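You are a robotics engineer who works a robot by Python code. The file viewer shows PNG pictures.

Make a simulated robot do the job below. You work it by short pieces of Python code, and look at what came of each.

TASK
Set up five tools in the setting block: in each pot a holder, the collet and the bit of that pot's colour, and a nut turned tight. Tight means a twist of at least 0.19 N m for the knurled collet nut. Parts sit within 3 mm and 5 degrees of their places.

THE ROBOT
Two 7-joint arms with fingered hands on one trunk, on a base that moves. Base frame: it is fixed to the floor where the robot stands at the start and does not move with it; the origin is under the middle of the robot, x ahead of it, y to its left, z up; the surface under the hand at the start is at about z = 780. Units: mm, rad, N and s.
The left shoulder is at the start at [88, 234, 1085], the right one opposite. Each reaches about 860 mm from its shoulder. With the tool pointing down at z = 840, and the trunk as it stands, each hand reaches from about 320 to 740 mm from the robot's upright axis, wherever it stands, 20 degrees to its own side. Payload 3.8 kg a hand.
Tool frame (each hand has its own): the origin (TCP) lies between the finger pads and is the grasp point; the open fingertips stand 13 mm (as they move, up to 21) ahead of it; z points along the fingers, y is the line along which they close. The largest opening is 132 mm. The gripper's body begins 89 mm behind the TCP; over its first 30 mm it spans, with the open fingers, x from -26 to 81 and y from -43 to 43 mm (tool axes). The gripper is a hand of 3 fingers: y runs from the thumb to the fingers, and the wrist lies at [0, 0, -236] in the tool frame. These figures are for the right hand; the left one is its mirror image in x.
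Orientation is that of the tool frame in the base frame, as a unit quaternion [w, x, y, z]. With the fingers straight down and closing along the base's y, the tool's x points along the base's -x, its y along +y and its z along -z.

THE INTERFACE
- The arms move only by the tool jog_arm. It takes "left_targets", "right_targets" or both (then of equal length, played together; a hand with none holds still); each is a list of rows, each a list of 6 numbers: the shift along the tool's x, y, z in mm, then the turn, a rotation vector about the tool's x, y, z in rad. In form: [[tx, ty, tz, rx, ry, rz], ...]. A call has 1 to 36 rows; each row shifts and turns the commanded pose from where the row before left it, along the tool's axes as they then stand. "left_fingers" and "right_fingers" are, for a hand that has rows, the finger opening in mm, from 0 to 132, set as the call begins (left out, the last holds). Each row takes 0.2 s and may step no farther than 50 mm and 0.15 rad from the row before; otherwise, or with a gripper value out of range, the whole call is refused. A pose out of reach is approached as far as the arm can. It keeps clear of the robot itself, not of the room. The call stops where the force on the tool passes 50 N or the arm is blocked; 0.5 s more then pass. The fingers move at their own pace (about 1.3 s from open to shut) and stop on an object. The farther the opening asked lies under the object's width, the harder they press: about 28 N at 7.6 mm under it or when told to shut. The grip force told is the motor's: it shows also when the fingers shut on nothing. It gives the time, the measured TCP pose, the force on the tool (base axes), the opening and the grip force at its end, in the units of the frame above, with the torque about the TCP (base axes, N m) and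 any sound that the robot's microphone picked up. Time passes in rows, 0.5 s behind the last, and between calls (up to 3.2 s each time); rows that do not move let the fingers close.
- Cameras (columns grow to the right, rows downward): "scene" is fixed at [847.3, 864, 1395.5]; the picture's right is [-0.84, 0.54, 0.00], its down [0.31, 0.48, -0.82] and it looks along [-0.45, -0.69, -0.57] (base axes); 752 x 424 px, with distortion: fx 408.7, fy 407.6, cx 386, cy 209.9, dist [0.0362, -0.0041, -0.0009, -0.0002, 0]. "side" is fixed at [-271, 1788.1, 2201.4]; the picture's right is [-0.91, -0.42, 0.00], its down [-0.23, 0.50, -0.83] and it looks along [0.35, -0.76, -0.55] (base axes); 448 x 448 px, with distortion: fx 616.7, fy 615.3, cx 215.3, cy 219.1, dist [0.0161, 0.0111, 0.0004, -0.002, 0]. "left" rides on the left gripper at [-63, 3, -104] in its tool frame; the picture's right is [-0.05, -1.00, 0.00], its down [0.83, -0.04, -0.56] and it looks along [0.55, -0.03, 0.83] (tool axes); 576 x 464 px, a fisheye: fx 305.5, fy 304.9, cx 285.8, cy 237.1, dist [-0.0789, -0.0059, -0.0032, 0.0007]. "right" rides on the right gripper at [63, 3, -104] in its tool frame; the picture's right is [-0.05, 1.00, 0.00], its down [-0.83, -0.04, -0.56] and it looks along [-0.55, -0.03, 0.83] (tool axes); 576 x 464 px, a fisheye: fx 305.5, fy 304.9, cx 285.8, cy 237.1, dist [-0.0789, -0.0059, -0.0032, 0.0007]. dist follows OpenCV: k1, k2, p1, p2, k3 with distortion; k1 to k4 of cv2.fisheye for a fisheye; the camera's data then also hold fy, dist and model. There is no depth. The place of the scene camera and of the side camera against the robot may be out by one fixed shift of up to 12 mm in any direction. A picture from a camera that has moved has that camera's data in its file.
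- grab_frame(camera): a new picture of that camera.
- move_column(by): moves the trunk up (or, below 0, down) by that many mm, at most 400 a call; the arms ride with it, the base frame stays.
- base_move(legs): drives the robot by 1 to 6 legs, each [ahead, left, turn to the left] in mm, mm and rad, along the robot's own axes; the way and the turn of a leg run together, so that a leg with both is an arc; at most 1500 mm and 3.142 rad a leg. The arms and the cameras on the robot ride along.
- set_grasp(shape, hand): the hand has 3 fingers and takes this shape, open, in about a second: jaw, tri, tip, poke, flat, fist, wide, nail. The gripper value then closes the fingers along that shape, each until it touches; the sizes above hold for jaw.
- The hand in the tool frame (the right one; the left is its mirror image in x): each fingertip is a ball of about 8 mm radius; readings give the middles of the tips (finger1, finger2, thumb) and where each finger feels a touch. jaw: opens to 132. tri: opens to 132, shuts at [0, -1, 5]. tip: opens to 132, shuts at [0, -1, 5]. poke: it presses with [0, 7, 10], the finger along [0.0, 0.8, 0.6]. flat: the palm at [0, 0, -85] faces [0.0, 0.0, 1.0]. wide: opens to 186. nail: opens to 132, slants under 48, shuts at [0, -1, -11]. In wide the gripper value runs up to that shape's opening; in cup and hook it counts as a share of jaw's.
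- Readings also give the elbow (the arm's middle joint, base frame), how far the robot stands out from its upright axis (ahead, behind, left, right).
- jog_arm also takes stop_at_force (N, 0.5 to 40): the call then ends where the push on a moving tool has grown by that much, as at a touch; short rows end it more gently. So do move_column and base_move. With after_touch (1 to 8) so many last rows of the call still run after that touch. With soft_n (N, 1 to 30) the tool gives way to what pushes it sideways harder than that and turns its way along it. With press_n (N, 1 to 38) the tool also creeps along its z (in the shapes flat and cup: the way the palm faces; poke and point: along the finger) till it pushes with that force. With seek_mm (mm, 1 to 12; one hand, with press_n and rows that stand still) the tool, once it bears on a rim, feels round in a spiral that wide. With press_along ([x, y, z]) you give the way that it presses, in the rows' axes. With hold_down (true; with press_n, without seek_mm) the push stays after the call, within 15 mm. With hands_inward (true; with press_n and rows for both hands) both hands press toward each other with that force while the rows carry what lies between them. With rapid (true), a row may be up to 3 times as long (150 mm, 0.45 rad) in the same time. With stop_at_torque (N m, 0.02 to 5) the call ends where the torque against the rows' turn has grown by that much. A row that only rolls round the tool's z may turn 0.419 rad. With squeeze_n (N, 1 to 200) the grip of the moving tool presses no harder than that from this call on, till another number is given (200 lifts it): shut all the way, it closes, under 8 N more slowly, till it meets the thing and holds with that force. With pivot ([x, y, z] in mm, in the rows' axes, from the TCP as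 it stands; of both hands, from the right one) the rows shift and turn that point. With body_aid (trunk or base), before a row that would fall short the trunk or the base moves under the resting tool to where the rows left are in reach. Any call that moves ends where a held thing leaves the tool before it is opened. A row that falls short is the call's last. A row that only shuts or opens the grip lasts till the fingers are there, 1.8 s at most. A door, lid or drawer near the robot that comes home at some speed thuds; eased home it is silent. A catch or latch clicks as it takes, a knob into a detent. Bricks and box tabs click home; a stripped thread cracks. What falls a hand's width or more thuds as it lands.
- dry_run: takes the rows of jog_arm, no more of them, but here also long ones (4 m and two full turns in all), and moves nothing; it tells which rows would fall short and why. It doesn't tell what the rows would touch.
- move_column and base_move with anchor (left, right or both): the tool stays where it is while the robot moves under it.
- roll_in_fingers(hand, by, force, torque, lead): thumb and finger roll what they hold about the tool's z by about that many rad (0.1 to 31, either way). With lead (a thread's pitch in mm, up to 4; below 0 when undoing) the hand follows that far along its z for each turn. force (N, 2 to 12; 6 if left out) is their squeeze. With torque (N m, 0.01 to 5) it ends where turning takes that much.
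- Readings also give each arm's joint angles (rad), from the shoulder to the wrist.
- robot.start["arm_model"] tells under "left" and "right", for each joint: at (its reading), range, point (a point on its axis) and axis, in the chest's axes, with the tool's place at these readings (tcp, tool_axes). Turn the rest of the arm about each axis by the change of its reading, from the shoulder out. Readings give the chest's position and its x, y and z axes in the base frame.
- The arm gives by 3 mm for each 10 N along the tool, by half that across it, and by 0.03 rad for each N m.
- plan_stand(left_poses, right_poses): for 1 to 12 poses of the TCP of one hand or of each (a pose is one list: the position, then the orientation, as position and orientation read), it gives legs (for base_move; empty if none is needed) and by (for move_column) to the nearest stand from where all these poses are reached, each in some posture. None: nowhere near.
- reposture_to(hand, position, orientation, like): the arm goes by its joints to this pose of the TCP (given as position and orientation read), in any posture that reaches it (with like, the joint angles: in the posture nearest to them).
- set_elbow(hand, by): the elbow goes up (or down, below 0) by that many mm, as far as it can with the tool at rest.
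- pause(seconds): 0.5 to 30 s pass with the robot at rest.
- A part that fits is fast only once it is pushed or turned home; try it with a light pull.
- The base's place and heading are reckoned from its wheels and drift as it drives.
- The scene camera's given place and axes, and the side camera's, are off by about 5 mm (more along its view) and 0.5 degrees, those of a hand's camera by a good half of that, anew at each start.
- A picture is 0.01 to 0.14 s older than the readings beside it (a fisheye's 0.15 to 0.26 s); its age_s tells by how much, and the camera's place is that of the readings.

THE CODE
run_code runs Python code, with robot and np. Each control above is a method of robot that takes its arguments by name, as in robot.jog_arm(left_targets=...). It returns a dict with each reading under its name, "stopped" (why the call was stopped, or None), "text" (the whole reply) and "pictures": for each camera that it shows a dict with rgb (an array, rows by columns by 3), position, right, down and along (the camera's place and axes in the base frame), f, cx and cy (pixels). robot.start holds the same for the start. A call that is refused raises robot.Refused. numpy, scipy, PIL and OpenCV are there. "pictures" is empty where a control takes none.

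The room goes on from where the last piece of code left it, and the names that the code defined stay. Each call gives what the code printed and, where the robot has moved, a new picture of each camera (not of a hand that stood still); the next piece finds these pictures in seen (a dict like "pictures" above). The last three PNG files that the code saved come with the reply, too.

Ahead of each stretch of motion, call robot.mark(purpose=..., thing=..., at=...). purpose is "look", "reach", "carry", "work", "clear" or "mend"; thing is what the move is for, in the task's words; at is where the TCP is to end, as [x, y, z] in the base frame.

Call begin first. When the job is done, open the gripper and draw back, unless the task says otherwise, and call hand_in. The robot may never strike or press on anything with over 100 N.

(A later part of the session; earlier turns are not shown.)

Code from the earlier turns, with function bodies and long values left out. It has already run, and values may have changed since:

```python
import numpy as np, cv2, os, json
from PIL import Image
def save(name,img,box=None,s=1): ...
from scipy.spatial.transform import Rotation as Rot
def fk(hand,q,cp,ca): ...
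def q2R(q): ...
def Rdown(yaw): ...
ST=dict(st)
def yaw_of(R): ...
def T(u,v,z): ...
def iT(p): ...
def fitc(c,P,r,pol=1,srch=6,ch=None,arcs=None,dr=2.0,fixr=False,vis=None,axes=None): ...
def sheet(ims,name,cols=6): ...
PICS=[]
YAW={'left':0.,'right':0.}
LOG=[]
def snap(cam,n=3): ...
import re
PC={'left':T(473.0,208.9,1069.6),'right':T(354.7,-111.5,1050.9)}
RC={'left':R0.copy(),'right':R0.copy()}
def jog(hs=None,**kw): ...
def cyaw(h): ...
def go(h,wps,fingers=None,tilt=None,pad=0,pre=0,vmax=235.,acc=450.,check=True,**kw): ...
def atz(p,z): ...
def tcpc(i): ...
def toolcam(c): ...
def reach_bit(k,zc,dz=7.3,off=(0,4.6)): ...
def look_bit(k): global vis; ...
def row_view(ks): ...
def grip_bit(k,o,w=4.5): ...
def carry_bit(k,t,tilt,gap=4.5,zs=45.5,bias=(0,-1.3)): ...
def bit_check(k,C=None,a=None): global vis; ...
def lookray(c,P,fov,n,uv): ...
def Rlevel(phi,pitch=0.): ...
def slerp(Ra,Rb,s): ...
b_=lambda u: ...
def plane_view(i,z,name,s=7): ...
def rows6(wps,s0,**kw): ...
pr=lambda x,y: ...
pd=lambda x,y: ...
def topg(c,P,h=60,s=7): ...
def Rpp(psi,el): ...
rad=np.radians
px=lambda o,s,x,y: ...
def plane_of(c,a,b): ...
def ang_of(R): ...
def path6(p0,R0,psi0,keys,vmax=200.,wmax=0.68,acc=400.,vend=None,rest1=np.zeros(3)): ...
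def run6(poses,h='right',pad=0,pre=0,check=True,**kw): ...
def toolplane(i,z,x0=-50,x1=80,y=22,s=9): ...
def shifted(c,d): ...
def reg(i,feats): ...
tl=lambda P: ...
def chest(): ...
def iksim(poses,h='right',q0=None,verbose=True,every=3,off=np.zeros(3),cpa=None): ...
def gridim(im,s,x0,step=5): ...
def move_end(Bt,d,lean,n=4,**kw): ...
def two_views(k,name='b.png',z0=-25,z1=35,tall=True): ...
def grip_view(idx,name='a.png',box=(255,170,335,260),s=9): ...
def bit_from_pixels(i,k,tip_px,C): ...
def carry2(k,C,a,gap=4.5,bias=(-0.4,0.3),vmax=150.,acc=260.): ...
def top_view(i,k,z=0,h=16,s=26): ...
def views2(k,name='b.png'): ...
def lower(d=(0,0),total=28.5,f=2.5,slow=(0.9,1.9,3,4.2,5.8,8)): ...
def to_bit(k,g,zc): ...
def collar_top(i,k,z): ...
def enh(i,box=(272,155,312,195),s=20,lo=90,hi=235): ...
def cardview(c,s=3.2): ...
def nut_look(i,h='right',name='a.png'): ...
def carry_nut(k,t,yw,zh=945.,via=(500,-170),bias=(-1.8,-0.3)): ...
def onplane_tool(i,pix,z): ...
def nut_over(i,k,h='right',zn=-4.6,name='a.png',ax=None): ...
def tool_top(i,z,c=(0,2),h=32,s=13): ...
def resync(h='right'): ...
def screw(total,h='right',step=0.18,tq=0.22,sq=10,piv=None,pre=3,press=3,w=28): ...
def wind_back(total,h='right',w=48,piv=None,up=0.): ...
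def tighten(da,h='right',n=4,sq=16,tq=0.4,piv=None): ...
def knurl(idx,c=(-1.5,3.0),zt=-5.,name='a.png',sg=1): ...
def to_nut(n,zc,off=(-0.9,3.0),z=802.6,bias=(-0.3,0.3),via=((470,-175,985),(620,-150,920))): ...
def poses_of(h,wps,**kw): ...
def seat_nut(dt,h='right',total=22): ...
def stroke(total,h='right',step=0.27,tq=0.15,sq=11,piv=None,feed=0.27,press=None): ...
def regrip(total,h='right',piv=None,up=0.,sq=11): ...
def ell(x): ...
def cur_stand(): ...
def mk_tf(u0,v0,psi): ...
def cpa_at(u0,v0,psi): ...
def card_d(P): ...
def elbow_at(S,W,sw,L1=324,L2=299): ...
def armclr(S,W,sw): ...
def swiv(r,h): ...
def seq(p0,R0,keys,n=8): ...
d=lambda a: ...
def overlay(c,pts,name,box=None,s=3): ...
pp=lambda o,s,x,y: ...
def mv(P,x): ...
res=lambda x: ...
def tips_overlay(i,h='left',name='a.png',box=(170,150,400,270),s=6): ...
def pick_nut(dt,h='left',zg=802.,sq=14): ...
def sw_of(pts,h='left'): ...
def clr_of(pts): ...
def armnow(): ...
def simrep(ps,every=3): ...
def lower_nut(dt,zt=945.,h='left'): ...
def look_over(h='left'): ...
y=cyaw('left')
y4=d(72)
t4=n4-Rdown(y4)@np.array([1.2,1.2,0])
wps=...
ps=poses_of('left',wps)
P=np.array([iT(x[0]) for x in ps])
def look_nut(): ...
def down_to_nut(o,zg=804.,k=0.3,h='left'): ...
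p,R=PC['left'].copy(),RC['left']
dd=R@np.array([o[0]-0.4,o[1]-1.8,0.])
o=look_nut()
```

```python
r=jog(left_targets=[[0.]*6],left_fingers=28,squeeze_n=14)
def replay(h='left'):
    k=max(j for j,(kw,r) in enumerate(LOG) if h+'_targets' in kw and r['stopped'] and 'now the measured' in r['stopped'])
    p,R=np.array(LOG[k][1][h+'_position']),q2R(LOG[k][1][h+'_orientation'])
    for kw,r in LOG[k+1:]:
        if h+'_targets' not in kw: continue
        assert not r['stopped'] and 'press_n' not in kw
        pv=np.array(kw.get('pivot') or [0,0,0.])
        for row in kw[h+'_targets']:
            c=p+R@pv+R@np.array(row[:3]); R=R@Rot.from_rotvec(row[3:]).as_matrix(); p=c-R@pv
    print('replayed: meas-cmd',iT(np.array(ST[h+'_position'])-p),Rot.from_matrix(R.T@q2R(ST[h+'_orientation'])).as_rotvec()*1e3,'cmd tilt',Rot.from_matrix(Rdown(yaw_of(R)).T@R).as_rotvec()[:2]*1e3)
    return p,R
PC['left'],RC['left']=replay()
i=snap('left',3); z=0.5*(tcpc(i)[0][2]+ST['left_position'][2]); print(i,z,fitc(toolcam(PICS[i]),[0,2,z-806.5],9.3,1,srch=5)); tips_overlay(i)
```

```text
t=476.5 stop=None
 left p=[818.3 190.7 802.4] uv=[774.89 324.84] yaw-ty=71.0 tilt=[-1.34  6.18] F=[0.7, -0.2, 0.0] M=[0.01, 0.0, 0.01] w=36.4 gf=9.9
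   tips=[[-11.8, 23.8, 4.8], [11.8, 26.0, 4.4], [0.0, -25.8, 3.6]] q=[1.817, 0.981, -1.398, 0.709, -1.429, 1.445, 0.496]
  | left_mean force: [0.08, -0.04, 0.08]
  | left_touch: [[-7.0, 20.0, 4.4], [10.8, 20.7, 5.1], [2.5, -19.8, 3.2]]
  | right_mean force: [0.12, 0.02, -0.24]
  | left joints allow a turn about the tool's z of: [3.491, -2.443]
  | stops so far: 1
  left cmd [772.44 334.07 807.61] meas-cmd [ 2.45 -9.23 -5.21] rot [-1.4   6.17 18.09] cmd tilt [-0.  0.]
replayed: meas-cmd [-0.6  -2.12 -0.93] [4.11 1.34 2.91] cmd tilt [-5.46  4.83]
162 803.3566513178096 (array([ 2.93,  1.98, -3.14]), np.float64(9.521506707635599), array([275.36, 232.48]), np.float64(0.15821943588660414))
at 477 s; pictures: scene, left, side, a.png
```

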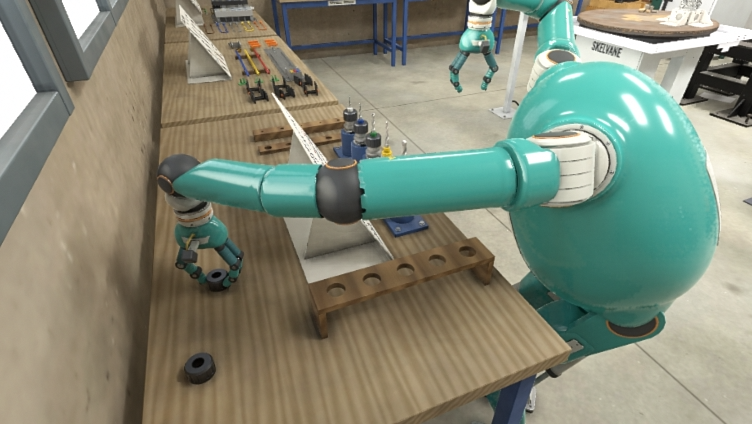

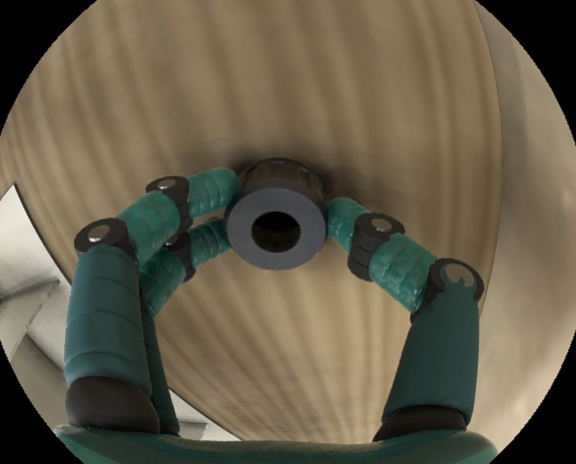

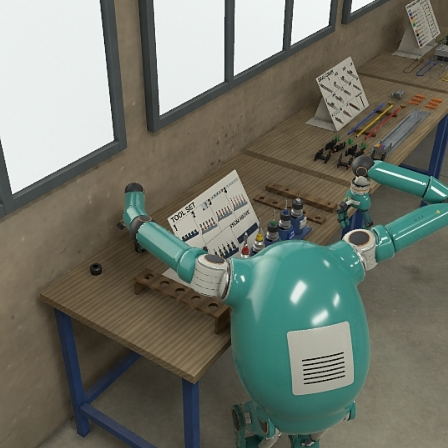

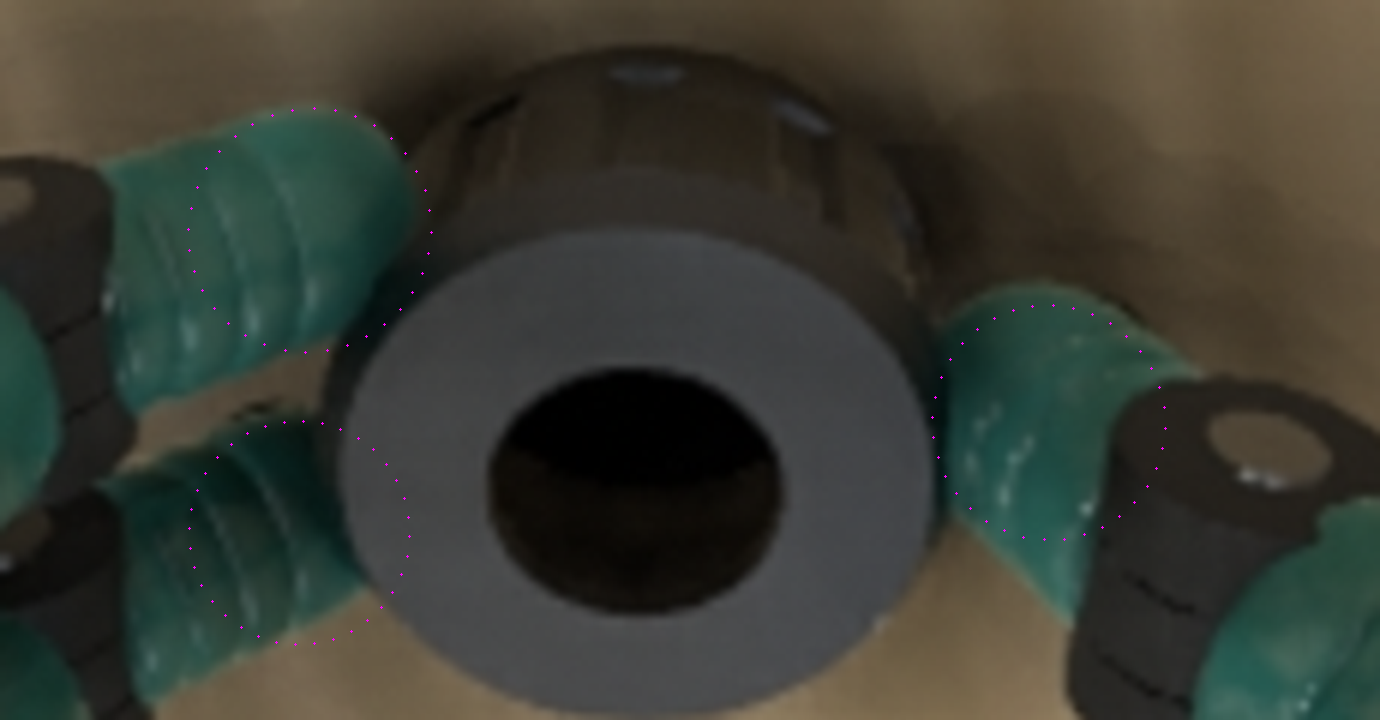

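```python
NT=np.array([3.3,1.4,0.]); p=PC['left'].copy(); YAW['left']=d(71); y=cyaw('left'); yY=d(124)
axY=T(335.8,162.0,0); tY=axY-Rdown(yY)@NT
wps=[(atz(p,855),y,130,25),(T(680,480,975),d(85),235,80),(T(490,497,1044),d(98),235,70),(T(385,290,1056),d(116),235,60),(atz(tY,1056),yY,220,12),(atz(tY,1041),yY,70,0)]
ps=poses_of('left',wps); P=np.array([iT(x[0]) for x in ps]); print('TCP to card',card_d(P-np.array([0,9.5,0])).min()); simrep(ps,4)
robot.mark(purpose='carry',thing='nut for the yellow holder',at=[float(a) for a in atz(tY,932)])
r=go('left',wps,pad=1); armnow()
def look_over(h='left',zn=-5.24):
    i=snap(h,4); z=0.5*(tcpc(i)[0][2]+ST[h+'_position'][2]); print(i,round(z,1),fitc(toolcam(PICS[i]),[1.5,2.,zn],9.4,1,srch=3))
    sheet([tool_top(i,z-939.6,c=(0,0),s=9),tool_top(i,z-885,c=(0,0),s=9)],'a.png',2); save('b.png',PICS[i]['rgb'],(205,90,345,280),5); return i,z
i,z=look_over(zn=-3.2)
```

```text
TCP to card 90.05221611039934
0 [775. 327. 813.] [ 1.83  0.99 -1.4   0.71 -1.43  1.47  0.5 ] sw 9 clr 95
4 [728. 403. 915.] [ 1.92  1.4  -1.37  1.29 -1.38  1.59  0.83] sw 7 clr 171
8 [ 598.  487. 1005.] [ 2.06  1.81 -1.27  1.91 -1.21  1.75  1.33] sw 2 clr 211
12 [ 451.  420. 1048.] [ 2.26  1.59 -1.15  2.19 -0.99  1.79  2.16] sw 1 clr 244
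16 [ 371.  254. 1056.] [ 2.38  0.99 -1.25  1.87 -1.07  1.72  2.67] sw 9 clr 209
20 [ 335.  166. 1041.] [ 2.41  0.71 -1.32  1.59 -1.13  1.69  2.75] sw 12 clr 195
20 [ 335.  166. 1041.] [ 2.41  0.71 -1.32  1.59 -1.13  1.69  2.75] sw 12 clr 195
t=481.1 stop=None
 left p=[ 356.9  105.7 1040.3] uv=[334.2  163.89] yaw-ty=124.3 tilt=[-2.76 -0.6 ] F=[0.8, 0.5, -0.5] M=[0.0, 0.0, 0.0] w=35.3 gf=14.2
   tips=[[-11.6, 22.9, 5.4], [11.8, 26.0, 4.4], [0.3, -25.6, 2.4]] q=[2.438, 0.703, -1.351, 1.583, -1.112, 1.662, 2.742]
  | left_touch: [[-6.3, 18.5, 5.3], [10.8, 20.6, 4.5], [2.2, -19.1, 4.1]]
  | left joints allow a turn about the tool's z of: [5.76, -0.524]
  | stops so far: 1
  left cmd [ 335.12  165.52 1041.  ] meas-cmd [-0.91 -1.63 -0.7 ] rot [-2.76 -0.6  -4.87] cmd tilt [-0. -0.]
   swivel 14 card clearance of the arm axis 199 elbow [ 474.  425. 1235.] chest z 1075.4
163 1040.1 (array([ 3.42,  1.84, -3.2 ]), np.float64(9.464349515162377), array([275.69, 233.64]), np.float64(0.2788344924091544))
at 481 s; pictures: scene, left, side, a.png, b.png
```

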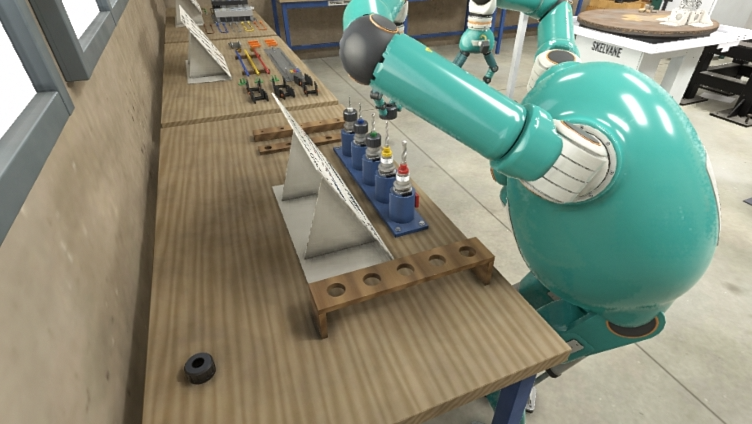

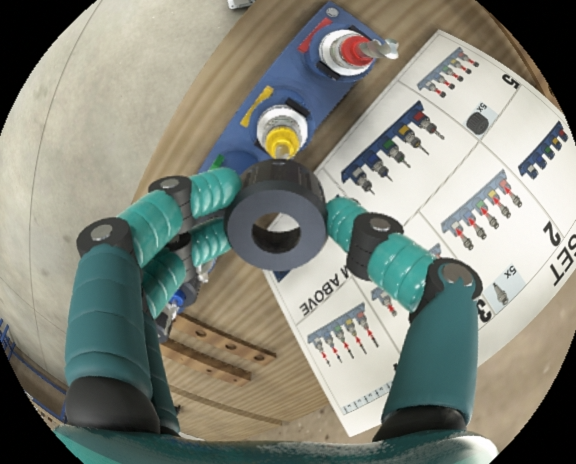

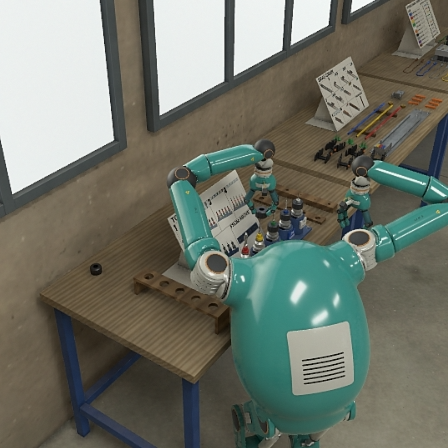

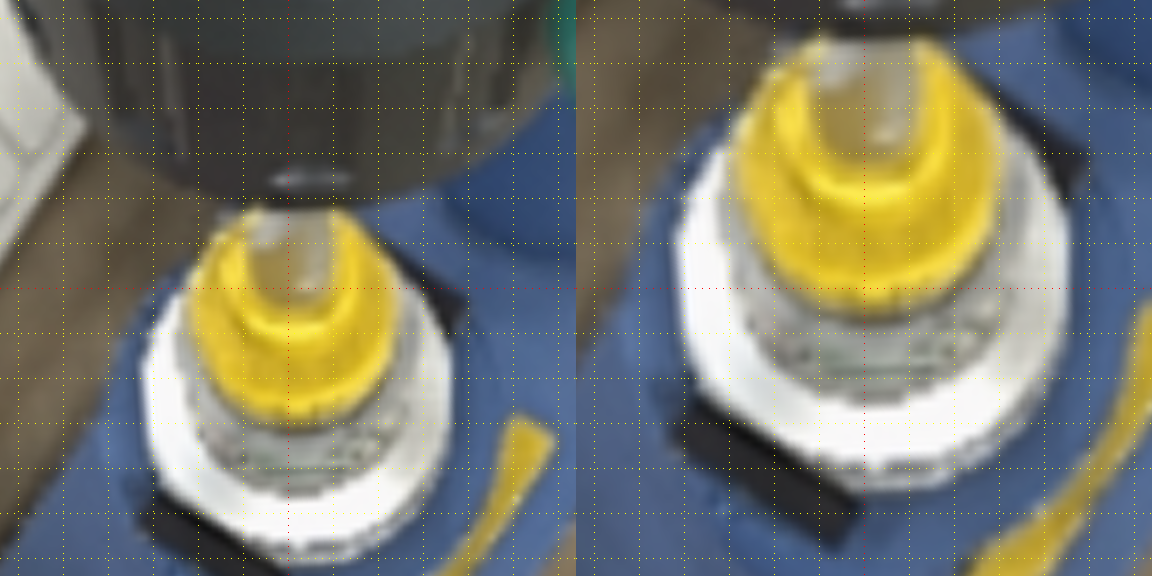

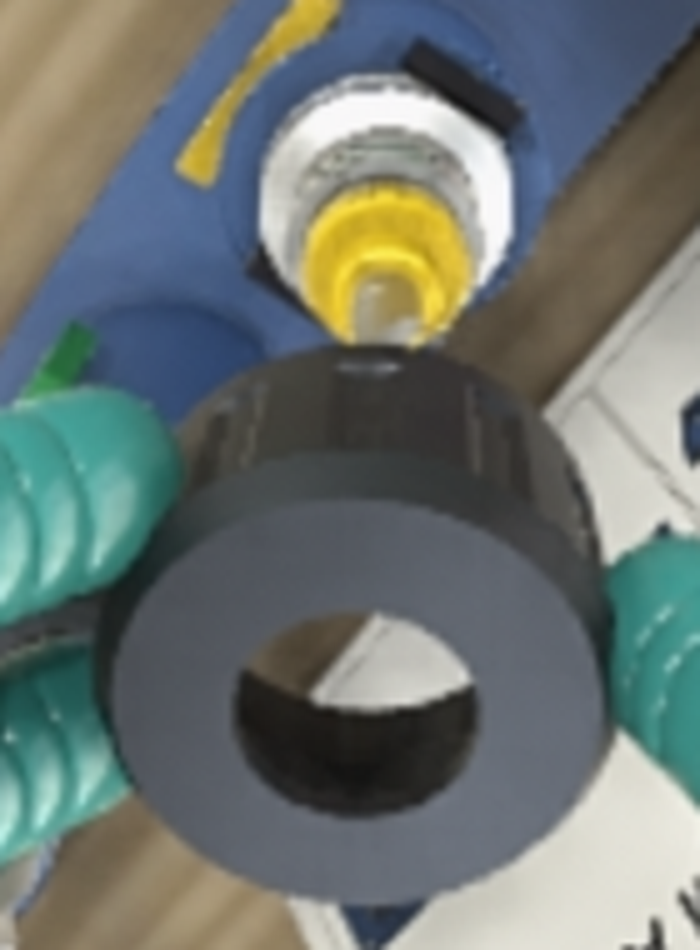

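```python
r=lower_nut((-0.2,-1.5),947.); armnow(); i,z=look_over(zn=-3.2)
```

```text
t=484.1 stop=None
 left p=[358.4 106.4 948.9] uv=[335.56 164.83] yaw-ty=124.2 tilt=[-1.68  1.08] F=[-0.3, -1.4, -1.2] M=[0.03, 0.05, 0.02] w=35.3 gf=14.2
   tips=[[-11.6, 22.9, 5.4], [11.8, 26.0, 4.4], [0.3, -25.6, 2.4]] q=[2.323, 0.703, -1.45, 1.717, -1.23, 1.491, 2.796]
  | left_touch: [[-6.9, 19.1, 4.7], [10.0, 20.8, 6.2], [2.3, -19.6, 4.2]]
  | left joints allow a turn about the tool's z of: [5.76, -0.175]
  | stops so far: 1
  left cmd [336.25 166.52 947.7 ] meas-cmd [-0.68 -1.69  1.2 ] rot [-1.68  1.08 -3.79] cmd tilt [-0. -0.]
   swivel 16 card clearance of the arm axis 158 elbow [ 490.  421. 1198.] chest z 1075.1
164 949.0 (array([ 3.46,  1.87, -3.2 ]), np.float64(9.48631882943746), array([275.6 , 233.71]), np.float64(0.1724081265139325))
at 484 s; pictures: scene, left, side, a.png, b.png
```

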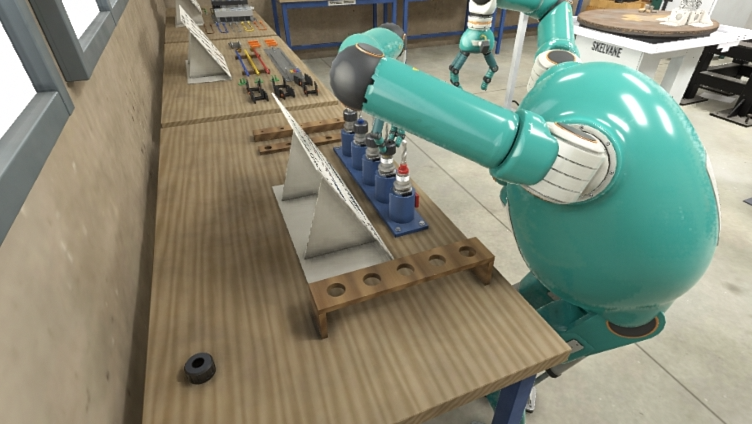

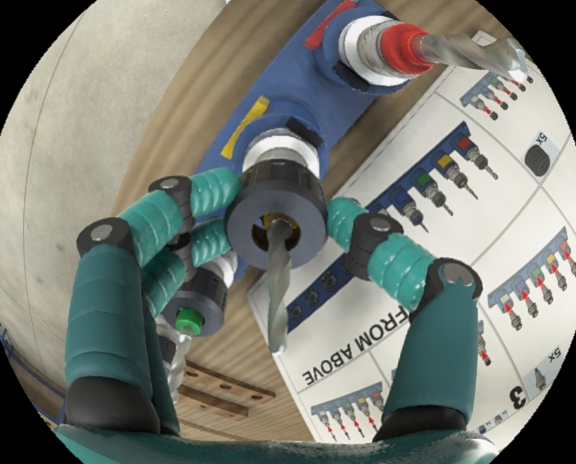

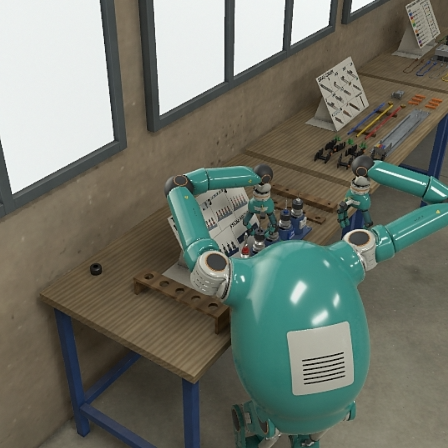

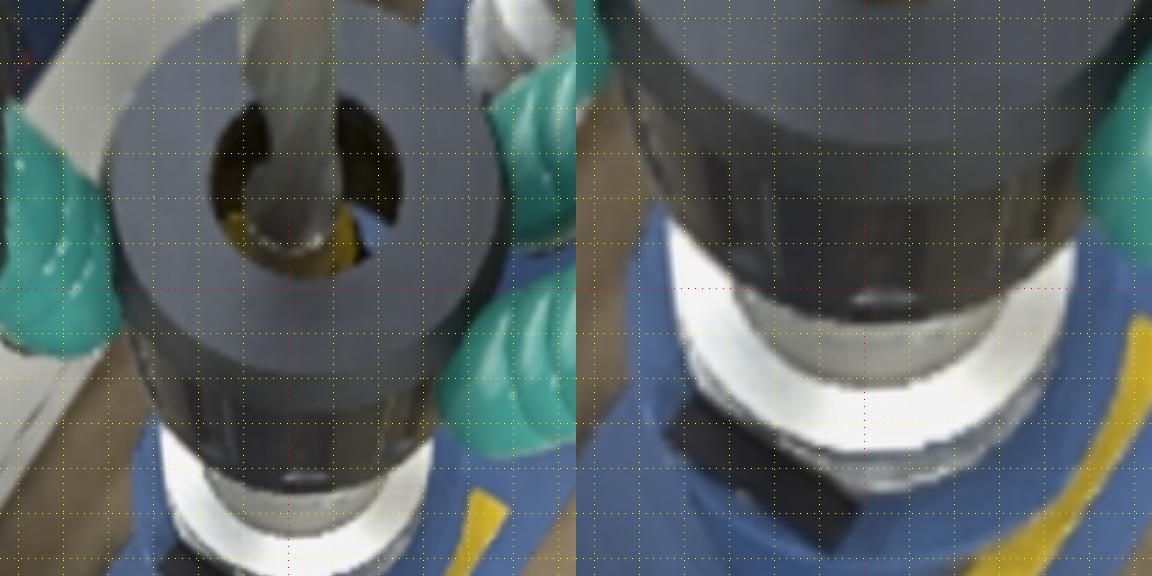

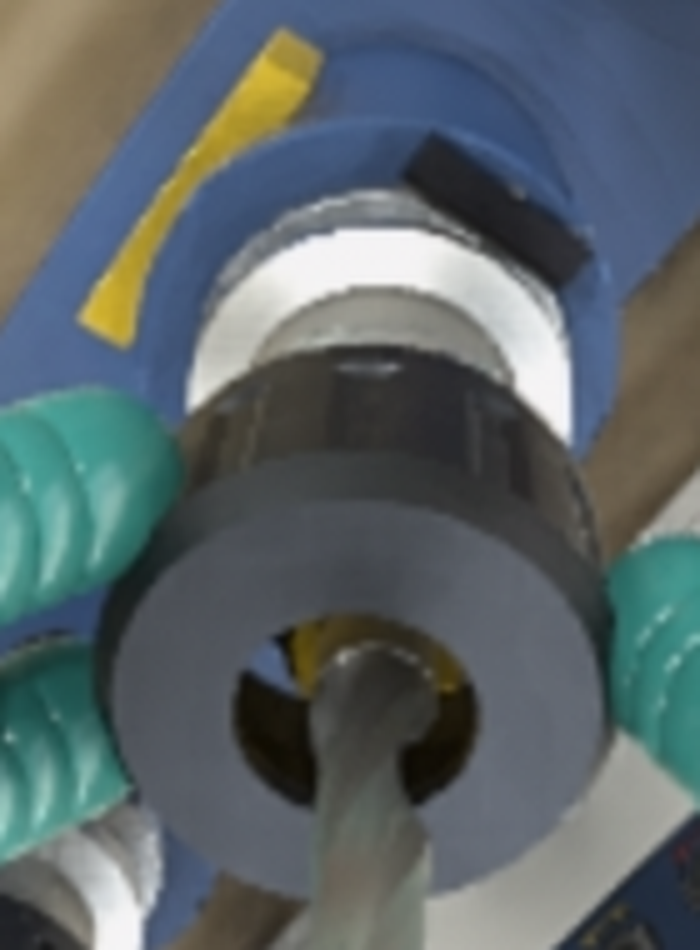

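```python
r=seat_nut((0.2,-1.3),'left',total=22); armnow(); i,z=look_over(zn=-3.2)
```

```text
t=486.9 stop=stopped in row 12 (left hand): the force on the tool changed by as much as was asked; the commanded pose now lies on the row's line, as far along as the tool got
 left p=[360.  107.5 932.2] uv=[336.96 166.18] yaw-ty=124.1 tilt=[-5.53 -1.2 ] F=[-0.4, -0.6, 1.4] M=[-0.08, 0.06, 0.0] w=34.5 gf=14.2
   tips=[[-11.6, 22.9, 5.4], [11.8, 26.0, 4.4], [0.3, -25.6, 2.4]] q=[2.297, 0.702, -1.464, 1.737, -1.258, 1.463, 2.805]
  | left_touch: [[-7.3, 18.4, 5.2], [9.7, 21.0, 4.5], [1.9, -18.7, 3.0]]
  | left joints allow a turn about the tool's z of: [5.76, -0.175]
  | stops so far: 1
  | stopped in row 12 (left hand): the force on the tool changed by as much as was asked; the commanded pose now lies on the row's line, as far along as the tool got
  left cmd [337.44 167.08 932.2 ] meas-cmd [-0.48 -0.9   0.  ] rot [-5.53 -1.19 -2.11] cmd tilt [-0. -0.]
   swivel 16 card clearance of the arm axis 149 elbow [ 493.  421. 1189.] chest z 1075.1
165 931.9 (array([ 3.44,  1.73, -3.2 ]), np.float64(9.638805573767007), array([275.98, 233.7 ]), np.float64(0.4542756965327467))
at 487 s; pictures: scene, left, side, a.png, b.png
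```

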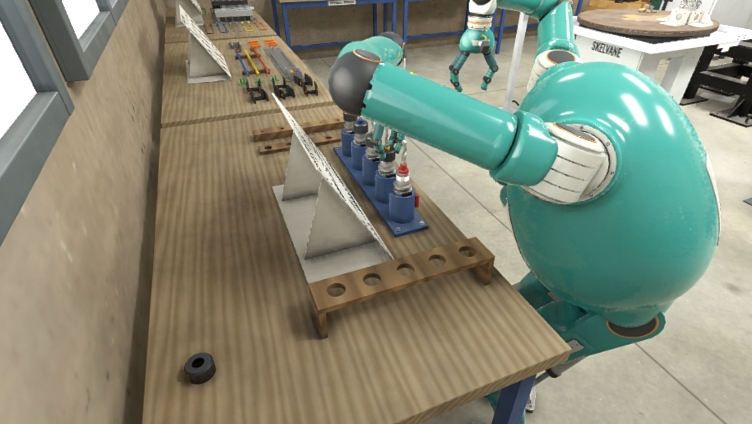

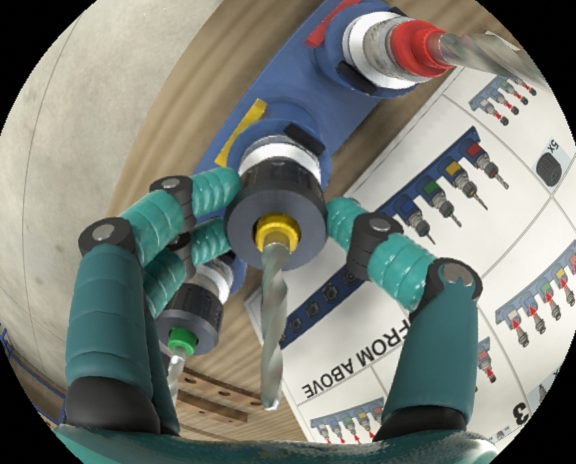

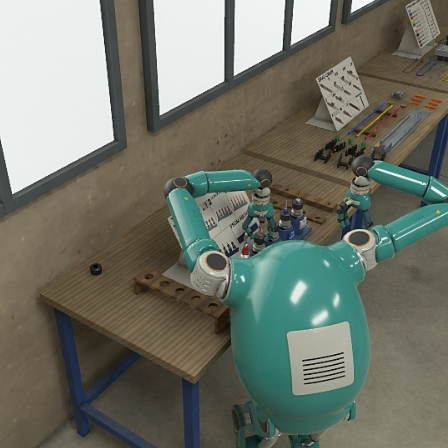

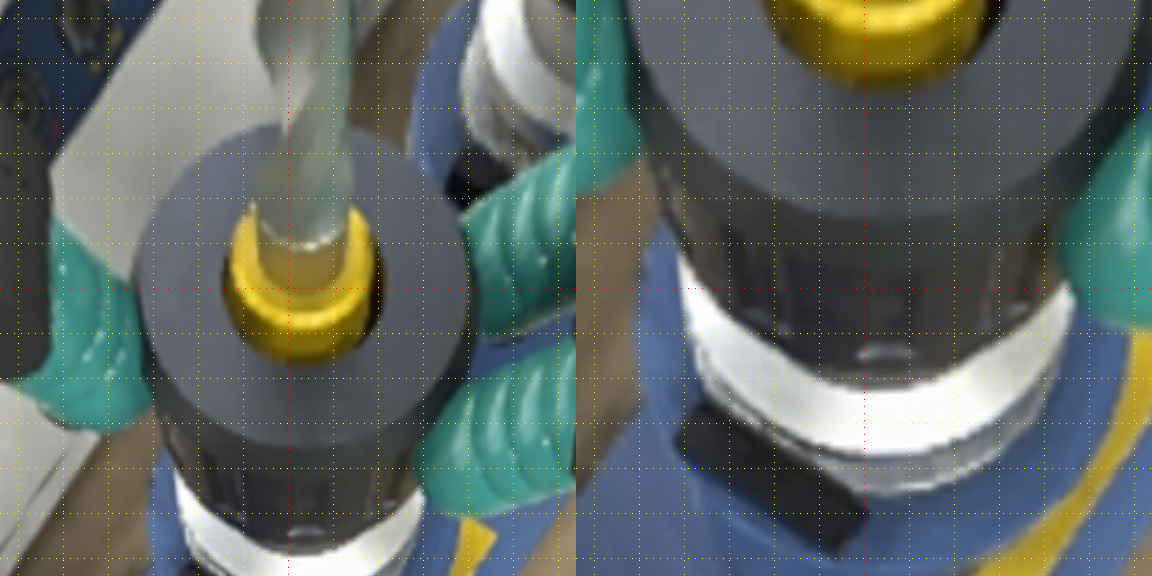

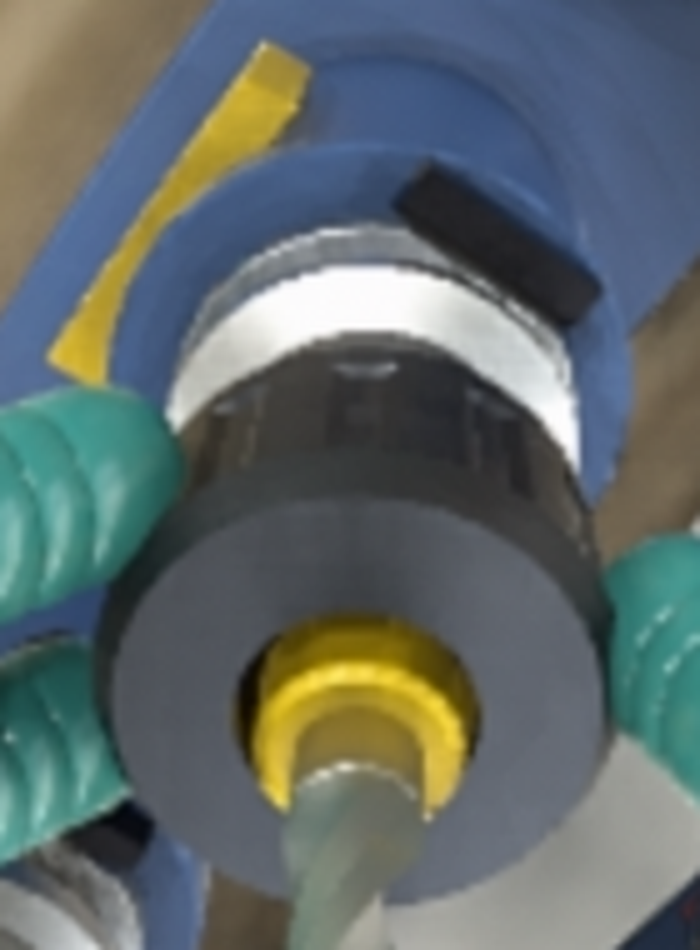

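```python
piv=[3.4,1.3,0.]
robot.mark(purpose='work',thing='nut on the yellow holder',at=[float(a) for a in atz(ST['left_position'],927)])
r=stroke(5.3,'left',step=0.22,piv=piv,press=3); armnow(); i,z=look_over(zn=-3.6)
```

```text
t=492.5 stop=None
 left p=[356.3 102.6 929.5] uv=[334.13 160.73] yaw-ty=180.0 tilt=[-1.99  0.17] F=[-2.5, -0.7, 2.8] M=[-0.06, -0.01, 0.01] w=35.0 gf=10.7
   tips=[[-11.3, 23.9, 5.0], [12.7, 27.1, 4.8], [0.8, -25.1, 3.7]] q=[2.033, 0.613, -1.117, 1.726, -1.478, 1.749, -2.436]
  | left_touch: [[-6.0, 18.9, 4.4], [10.4, 20.7, 4.0], [2.3, -18.8, 3.7]]
  | left joints allow a turn about the tool's z of: [0.524, -5.411]
  | stops so far: 1
  left cmd [337.44 167.08 929.5 ] meas-cmd [-3.31 -6.35  0.  ] rot [-1.99  0.16  6.08] cmd tilt [ 0. -0.]
   >>> q7 went -5.24 twist 0.01
   swivel -5 card clearance of the arm axis 77 elbow [ 501.  405. 1111.] chest z 1076.5
166 930.0 (array([ 2.96,  1.92, -3.6 ]), np.float64(9.523451653440603), array([275.49, 233.21]), np.float64(0.30938789721065785))
at 493 s; pictures: scene, left, side, a.png, b.png
```

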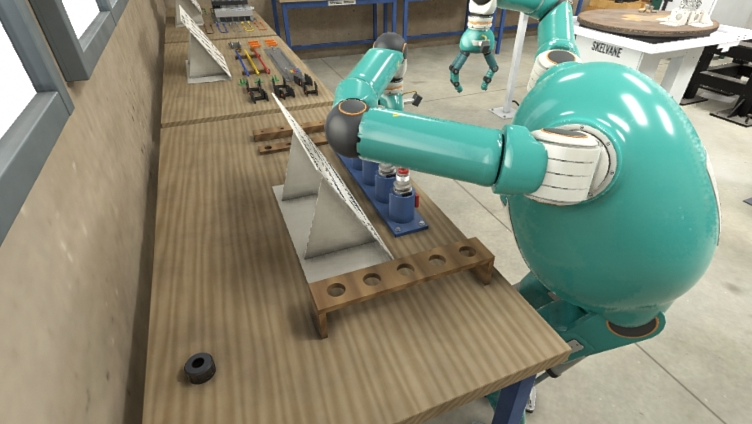

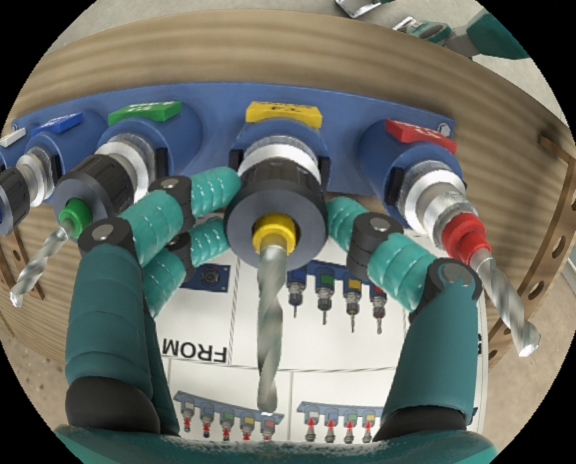

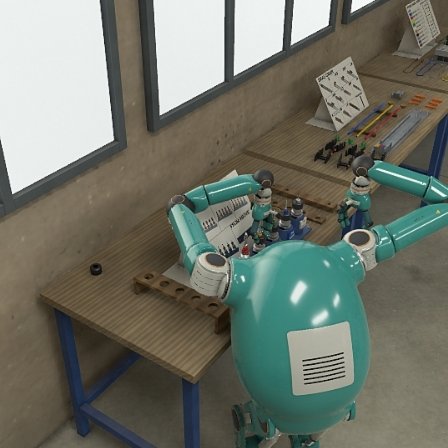

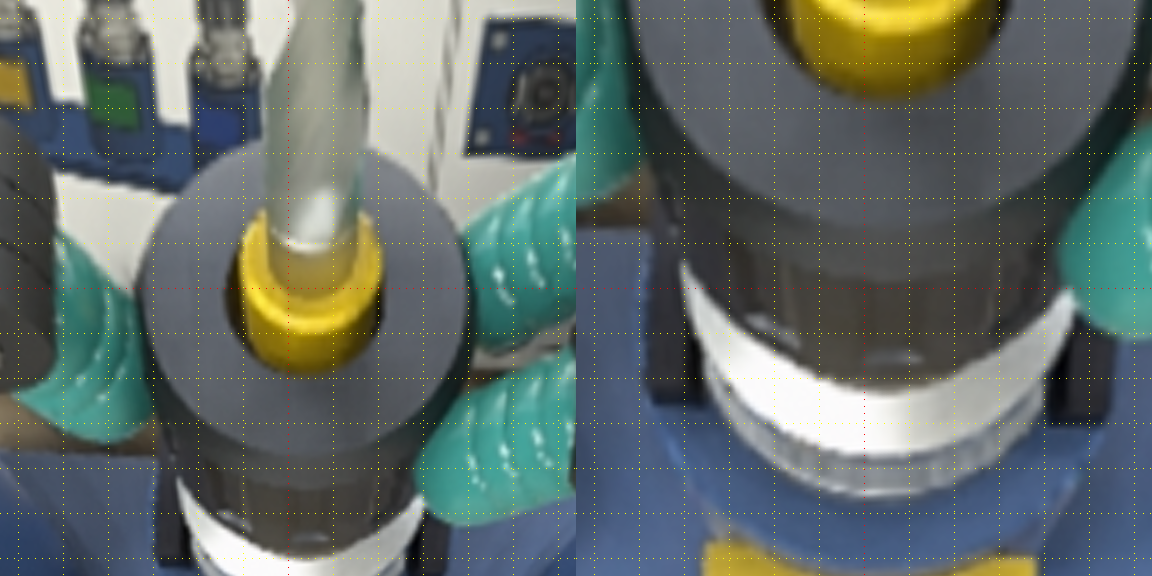

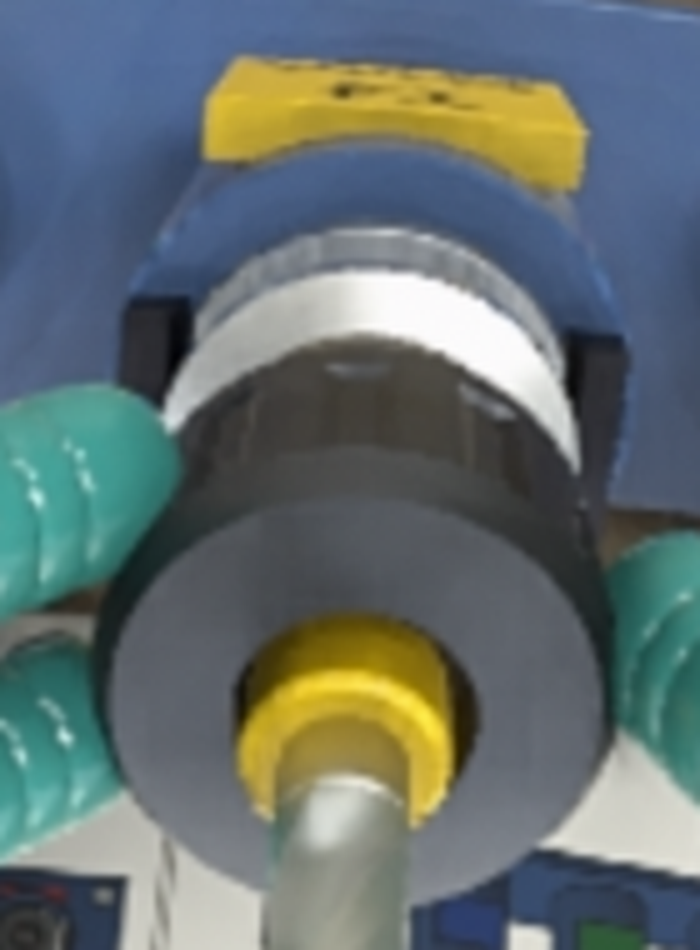

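```python
def track(kw,r,verbose=False):
    for h in('left','right'):
        rows=kw.get(h+'_targets')
        if rows is None: continue
        p,R=PC[h].copy(),RC[h].copy(); pm=np.array(r[h+'_position']); k=None; pv=np.array(kw.get('pivot') or [0,0,0.],float)
        if r['stopped']:
            m=re.search(r'row (\d+)',r['stopped']); k=int(m.group(1)) if m else None
        for j,row in enumerate(rows):
            d_=R@np.array(row[:3]); w=np.array(row[3:])
            if k is not None and j==k-1:
                if np.linalg.norm(d_)>1e-6 and 'now the measured' not in r['stopped']:
                    f=(pm-p)@d_/(d_@d_); p=p+d_*f; R=R@Rot.from_rotvec(w*np.clip(f,0,1)).as_matrix()
                else: p=pm.copy(); R=q2R(r[h+'_orientation'])
                break
            c=p+R@pv+d_; R=R@Rot.from_rotvec(w).as_matrix(); p=c-R@pv
        if 'press_n' in kw: p=p+R[:,2]*((pm-p)@R[:,2])
        PC[h],RC[h]=p,R
        if verbose: print(' ',h,'cmd',iT(p),'meas-cmd',iT(pm-p),'rot',Rot.from_matrix(R.T@q2R(r[h+'_orientation'])).as_rotvec()*1e3)
PC['left']=PC['left']+T(-2.58,-2.25,0)
def regrip(total,h='left',piv=None,up=0.,sq=11,sh=(0,0)):
    n=int(np.ceil(total/0.415))+1; prof=np.ones(n); prof[0]=prof[-1]=0.5; prof*=total/prof.sum()
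    rows=[[0.]*6]+[[float(sh[0]),float(sh[1]),-up,0,0,0]]+[[0,0,0,0,0,-float(a)] for a in prof]
    r=jog(**{h+'_targets':rows,h+'_fingers':48},pivot=piv); assert not r['stopped']
    i=snap(h,2); o=fitc(toolcam(PICS[i]),[1,2.,ST[h+'_position'][2]-NZ[0]],9.4,1,srch=4)
    print('   nut in tool',o[0],round(o[1],2)); assert abs(o[0][0]-0.7)<4 and abs(o[0][1]-1.8)<4.5,'off centre'
    return jog(**{h+'_targets':[[0.]*6],h+'_fingers':28},squeeze_n=sq)
NZ=[933.5]; piv=[1.0,1.2,0.]
r=regrip(5.3,'left',piv=piv,up=1.0,sh=(2.2,0)); armnow()
```

```text
t=497.8 stop=None
 left p=[360.5 104.9 931.5] uv=[337.88 163.7 ] yaw-ty=124.1 tilt=[ 0.6  -2.76] F=[-0.1, 0.1, 0.1] M=[-0.03, -0.02, 0.01] w=47.8 gf=0.0
   tips=[[-11.5, 31.7, 5.9], [12.1, 32.2, 4.6], [0.1, -33.6, 3.7]] q=[2.227, 0.682, -1.379, 1.726, -1.318, 1.534, 2.822]
  | left joints allow a turn about the tool's z of: [5.76, -0.175]
  | stops so far: 1
  left cmd [338.5  165.15 930.5 ] meas-cmd [-0.62 -1.45  1.  ] rot [ 0.6  -2.76 -2.11]
   nut in tool [ 1.7   2.22 -2.  ] 9.67
t=499.1 stop=None
 left p=[360.2 104.8 931.1] uv=[337.61 163.55] yaw-ty=123.9 tilt=[0. 0.] F=[-2.2, -0.8, 0.8] M=[0.0, 0.04, -0.02] w=36.0 gf=11.0
   tips=[[-12.0, 24.6, 5.1], [11.2, 26.1, 4.5], [0.5, -25.7, 3.0]] q=[2.225, 0.682, -1.379, 1.726, -1.318, 1.534, 2.819]
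  | left_mean force: [-0.75, -0.63, -0.02]
  | left_touch: [[-8.3, 19.1, 5.4], [9.9, 21.2, 4.9], [1.2, -20.0, 2.6]]
  | right_mean force: [0.04, 0.1, 0.01]
  | left joints allow a turn about the tool's z of: [5.76, -0.175]
  | stops so far: 1
  left cmd [338.5  165.15 930.5 ] meas-cmd [-0.89 -1.6   0.6 ] rot [0.   0.   2.34]
   swivel 11 card clearance of the arm axis 130 elbow [ 497.  416. 1170.] chest z 1077.0
at 499 s; pictures: scene, left, side
```

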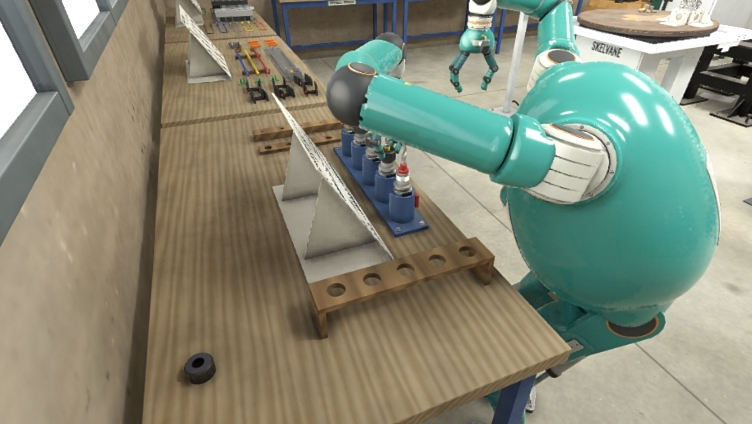

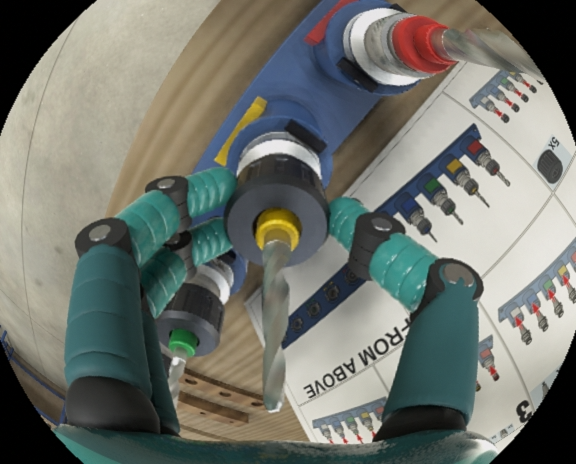

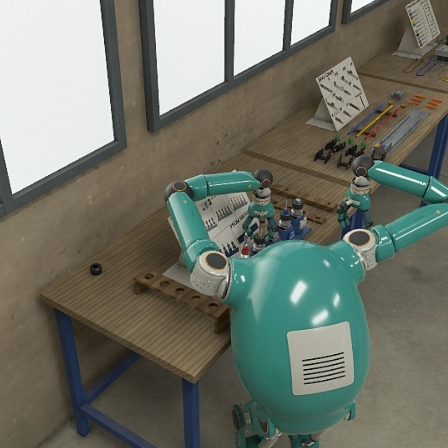

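```python
def clrnow(): return clr_of(fk('left',ST['left_joint angles'],*chest())[2])
piv=[1.2,1.3,0.]
r=stroke(5.1,'left',piv=piv,feed=0.24); armnow(); NZ[0]-=1.2
if not r['stopped'] and abs(r['left_moment'][2])<0.12 and clrnow()>68:
    r=regrip(5.1,'left',piv=piv,up=0.3); armnow()
    assert 33<r['left_grip_width']<38 and not r['stopped']
    r=stroke(5.1,'left',piv=piv,feed=0.23); armnow(); NZ[0]-=1.2
i,z=look_over(zn=-3.)
```

```text
t=503.5 stop=None
 left p=[357.2 104.2 930.1] uv=[334.75 162.46] yaw-ty=-168.4 tilt=[-1.97 -2.03] F=[-1.6, -2.4, 1.7] M=[0.02, 0.0, 0.06] w=35.6 gf=11.0
   tips=[[-11.8, 24.4, 5.1], [11.2, 26.1, 4.5], [-0.2, -25.8, 4.4]] q=[2.035, 0.613, -1.112, 1.721, -1.478, 1.754, -2.238]
  | left_touch: [[-8.9, 18.9, 5.4], [10.6, 20.2, 4.7], [0.6, -20.2, 3.1]]
  | left joints allow a turn about the tool's z of: [0.698, -5.236]
  | stops so far: 1
  left cmd [336.65 164.46 929.28] meas-cmd [-1.9  -2.    0.82] rot [-1.96 -2.04  3.8 ]
   >>> q7 went -5.06 twist 0.06
   swivel -5 card clearance of the arm axis 74 elbow [ 501.  405. 1106.] chest z 1072.7
t=508.0 stop=None
 left p=[361.  104.1 928.4] uv=[338.51 163.  ] yaw-ty=124.1 tilt=[0.48 4.45] F=[0.0, 0.3, 0.7] M=[0.02, -0.01, 0.0] w=47.2 gf=0.1
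   tips=[[-11.6, 32.4, 5.2], [12.5, 32.0, 5.3], [-0.3, -32.8, 3.7]] q=[2.211, 0.682, -1.354, 1.73, -1.333, 1.553, 2.829]
  | left joints allow a turn about the tool's z of: [5.76, -0.175]
  | stops so far: 1
  left cmd [338.5  165.15 929.58] meas-cmd [ 0.01 -2.16 -1.18] rot [ 0.49  4.45 -2.11]
   nut in tool [ 0.01  1.48 -3.9 ] 9.65
t=509.2 stop=None
 left p=[360.8 103.9 928. ] uv=[338.35 162.77] yaw-ty=123.9 tilt=[0.49 4.44] F=[-1.6, -0.9, -1.2] M=[-0.04, 0.02, -0.02] w=35.8 gf=7.8
   tips=[[-11.9, 25.0, 5.0], [12.6, 25.7, 5.1], [-0.3, -25.9, 4.0]] q=[2.211, 0.682, -1.354, 1.73, -1.335, 1.552, 2.826]
  | left_mean force: [-0.55, -0.27, -0.04]
  | left_touch: [[-7.8, 20.9, 5.5], [8.6, 20.9, 4.7], [-1.5, -20.1, 3.8]]
  | right_mean force: [0.03, -0.03, -0.17]
  | left joints allow a turn about the tool's z of: [5.76, -0.175]
  | stops so far: 1
  left cmd [338.5  165.15 929.58] meas-cmd [-0.15 -2.39 -1.58] rot [0.49 4.44 2.34]
   swivel 9 card clearance of the arm axis 123 elbow [ 497.  416. 1163.] chest z 1074.0
t=513.6 stop=None
 left p=[358.  104.3 926.7] uv=[335.52 162.69] yaw-ty=-168.3 tilt=[-3.93 -4.07] F=[-0.8, -1.1, -0.6] M=[0.01, 0.04, 0.04] w=34.2 gf=10.5
   tips=[[-11.9, 25.0, 5.0], [12.6, 25.7, 5.1], [-0.3, -25.9, 4.0]] q=[2.028, 0.614, -1.114, 1.723, -1.482, 1.751, -2.241]
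  | left_touch: [[-7.9, 20.7, 4.8], [9.5, 19.5, 4.5], [-0.4, -19.1, 4.0]]
  | left joints allow a turn about the tool's z of: [0.698, -5.236]
  | stops so far: 1
  left cmd [336.65 164.46 928.4 ] meas-cmd [-1.13 -1.77 -1.7 ] rot [-3.92 -4.07  1.8 ]
   >>> q7 went -5.07 twist 0.04
   swivel -5 card clearance of the arm axis 75 elbow [ 500.  405. 1106.] chest z 1074.0
169 926.9 (array([ 0.99,  1.86, -3.  ]), np.float64(9.776615808288355), array([275.81, 228.04]), np.float64(0.25679363717504156))
at 514 s; pictures: scene, left, side, a.png, b.png
```

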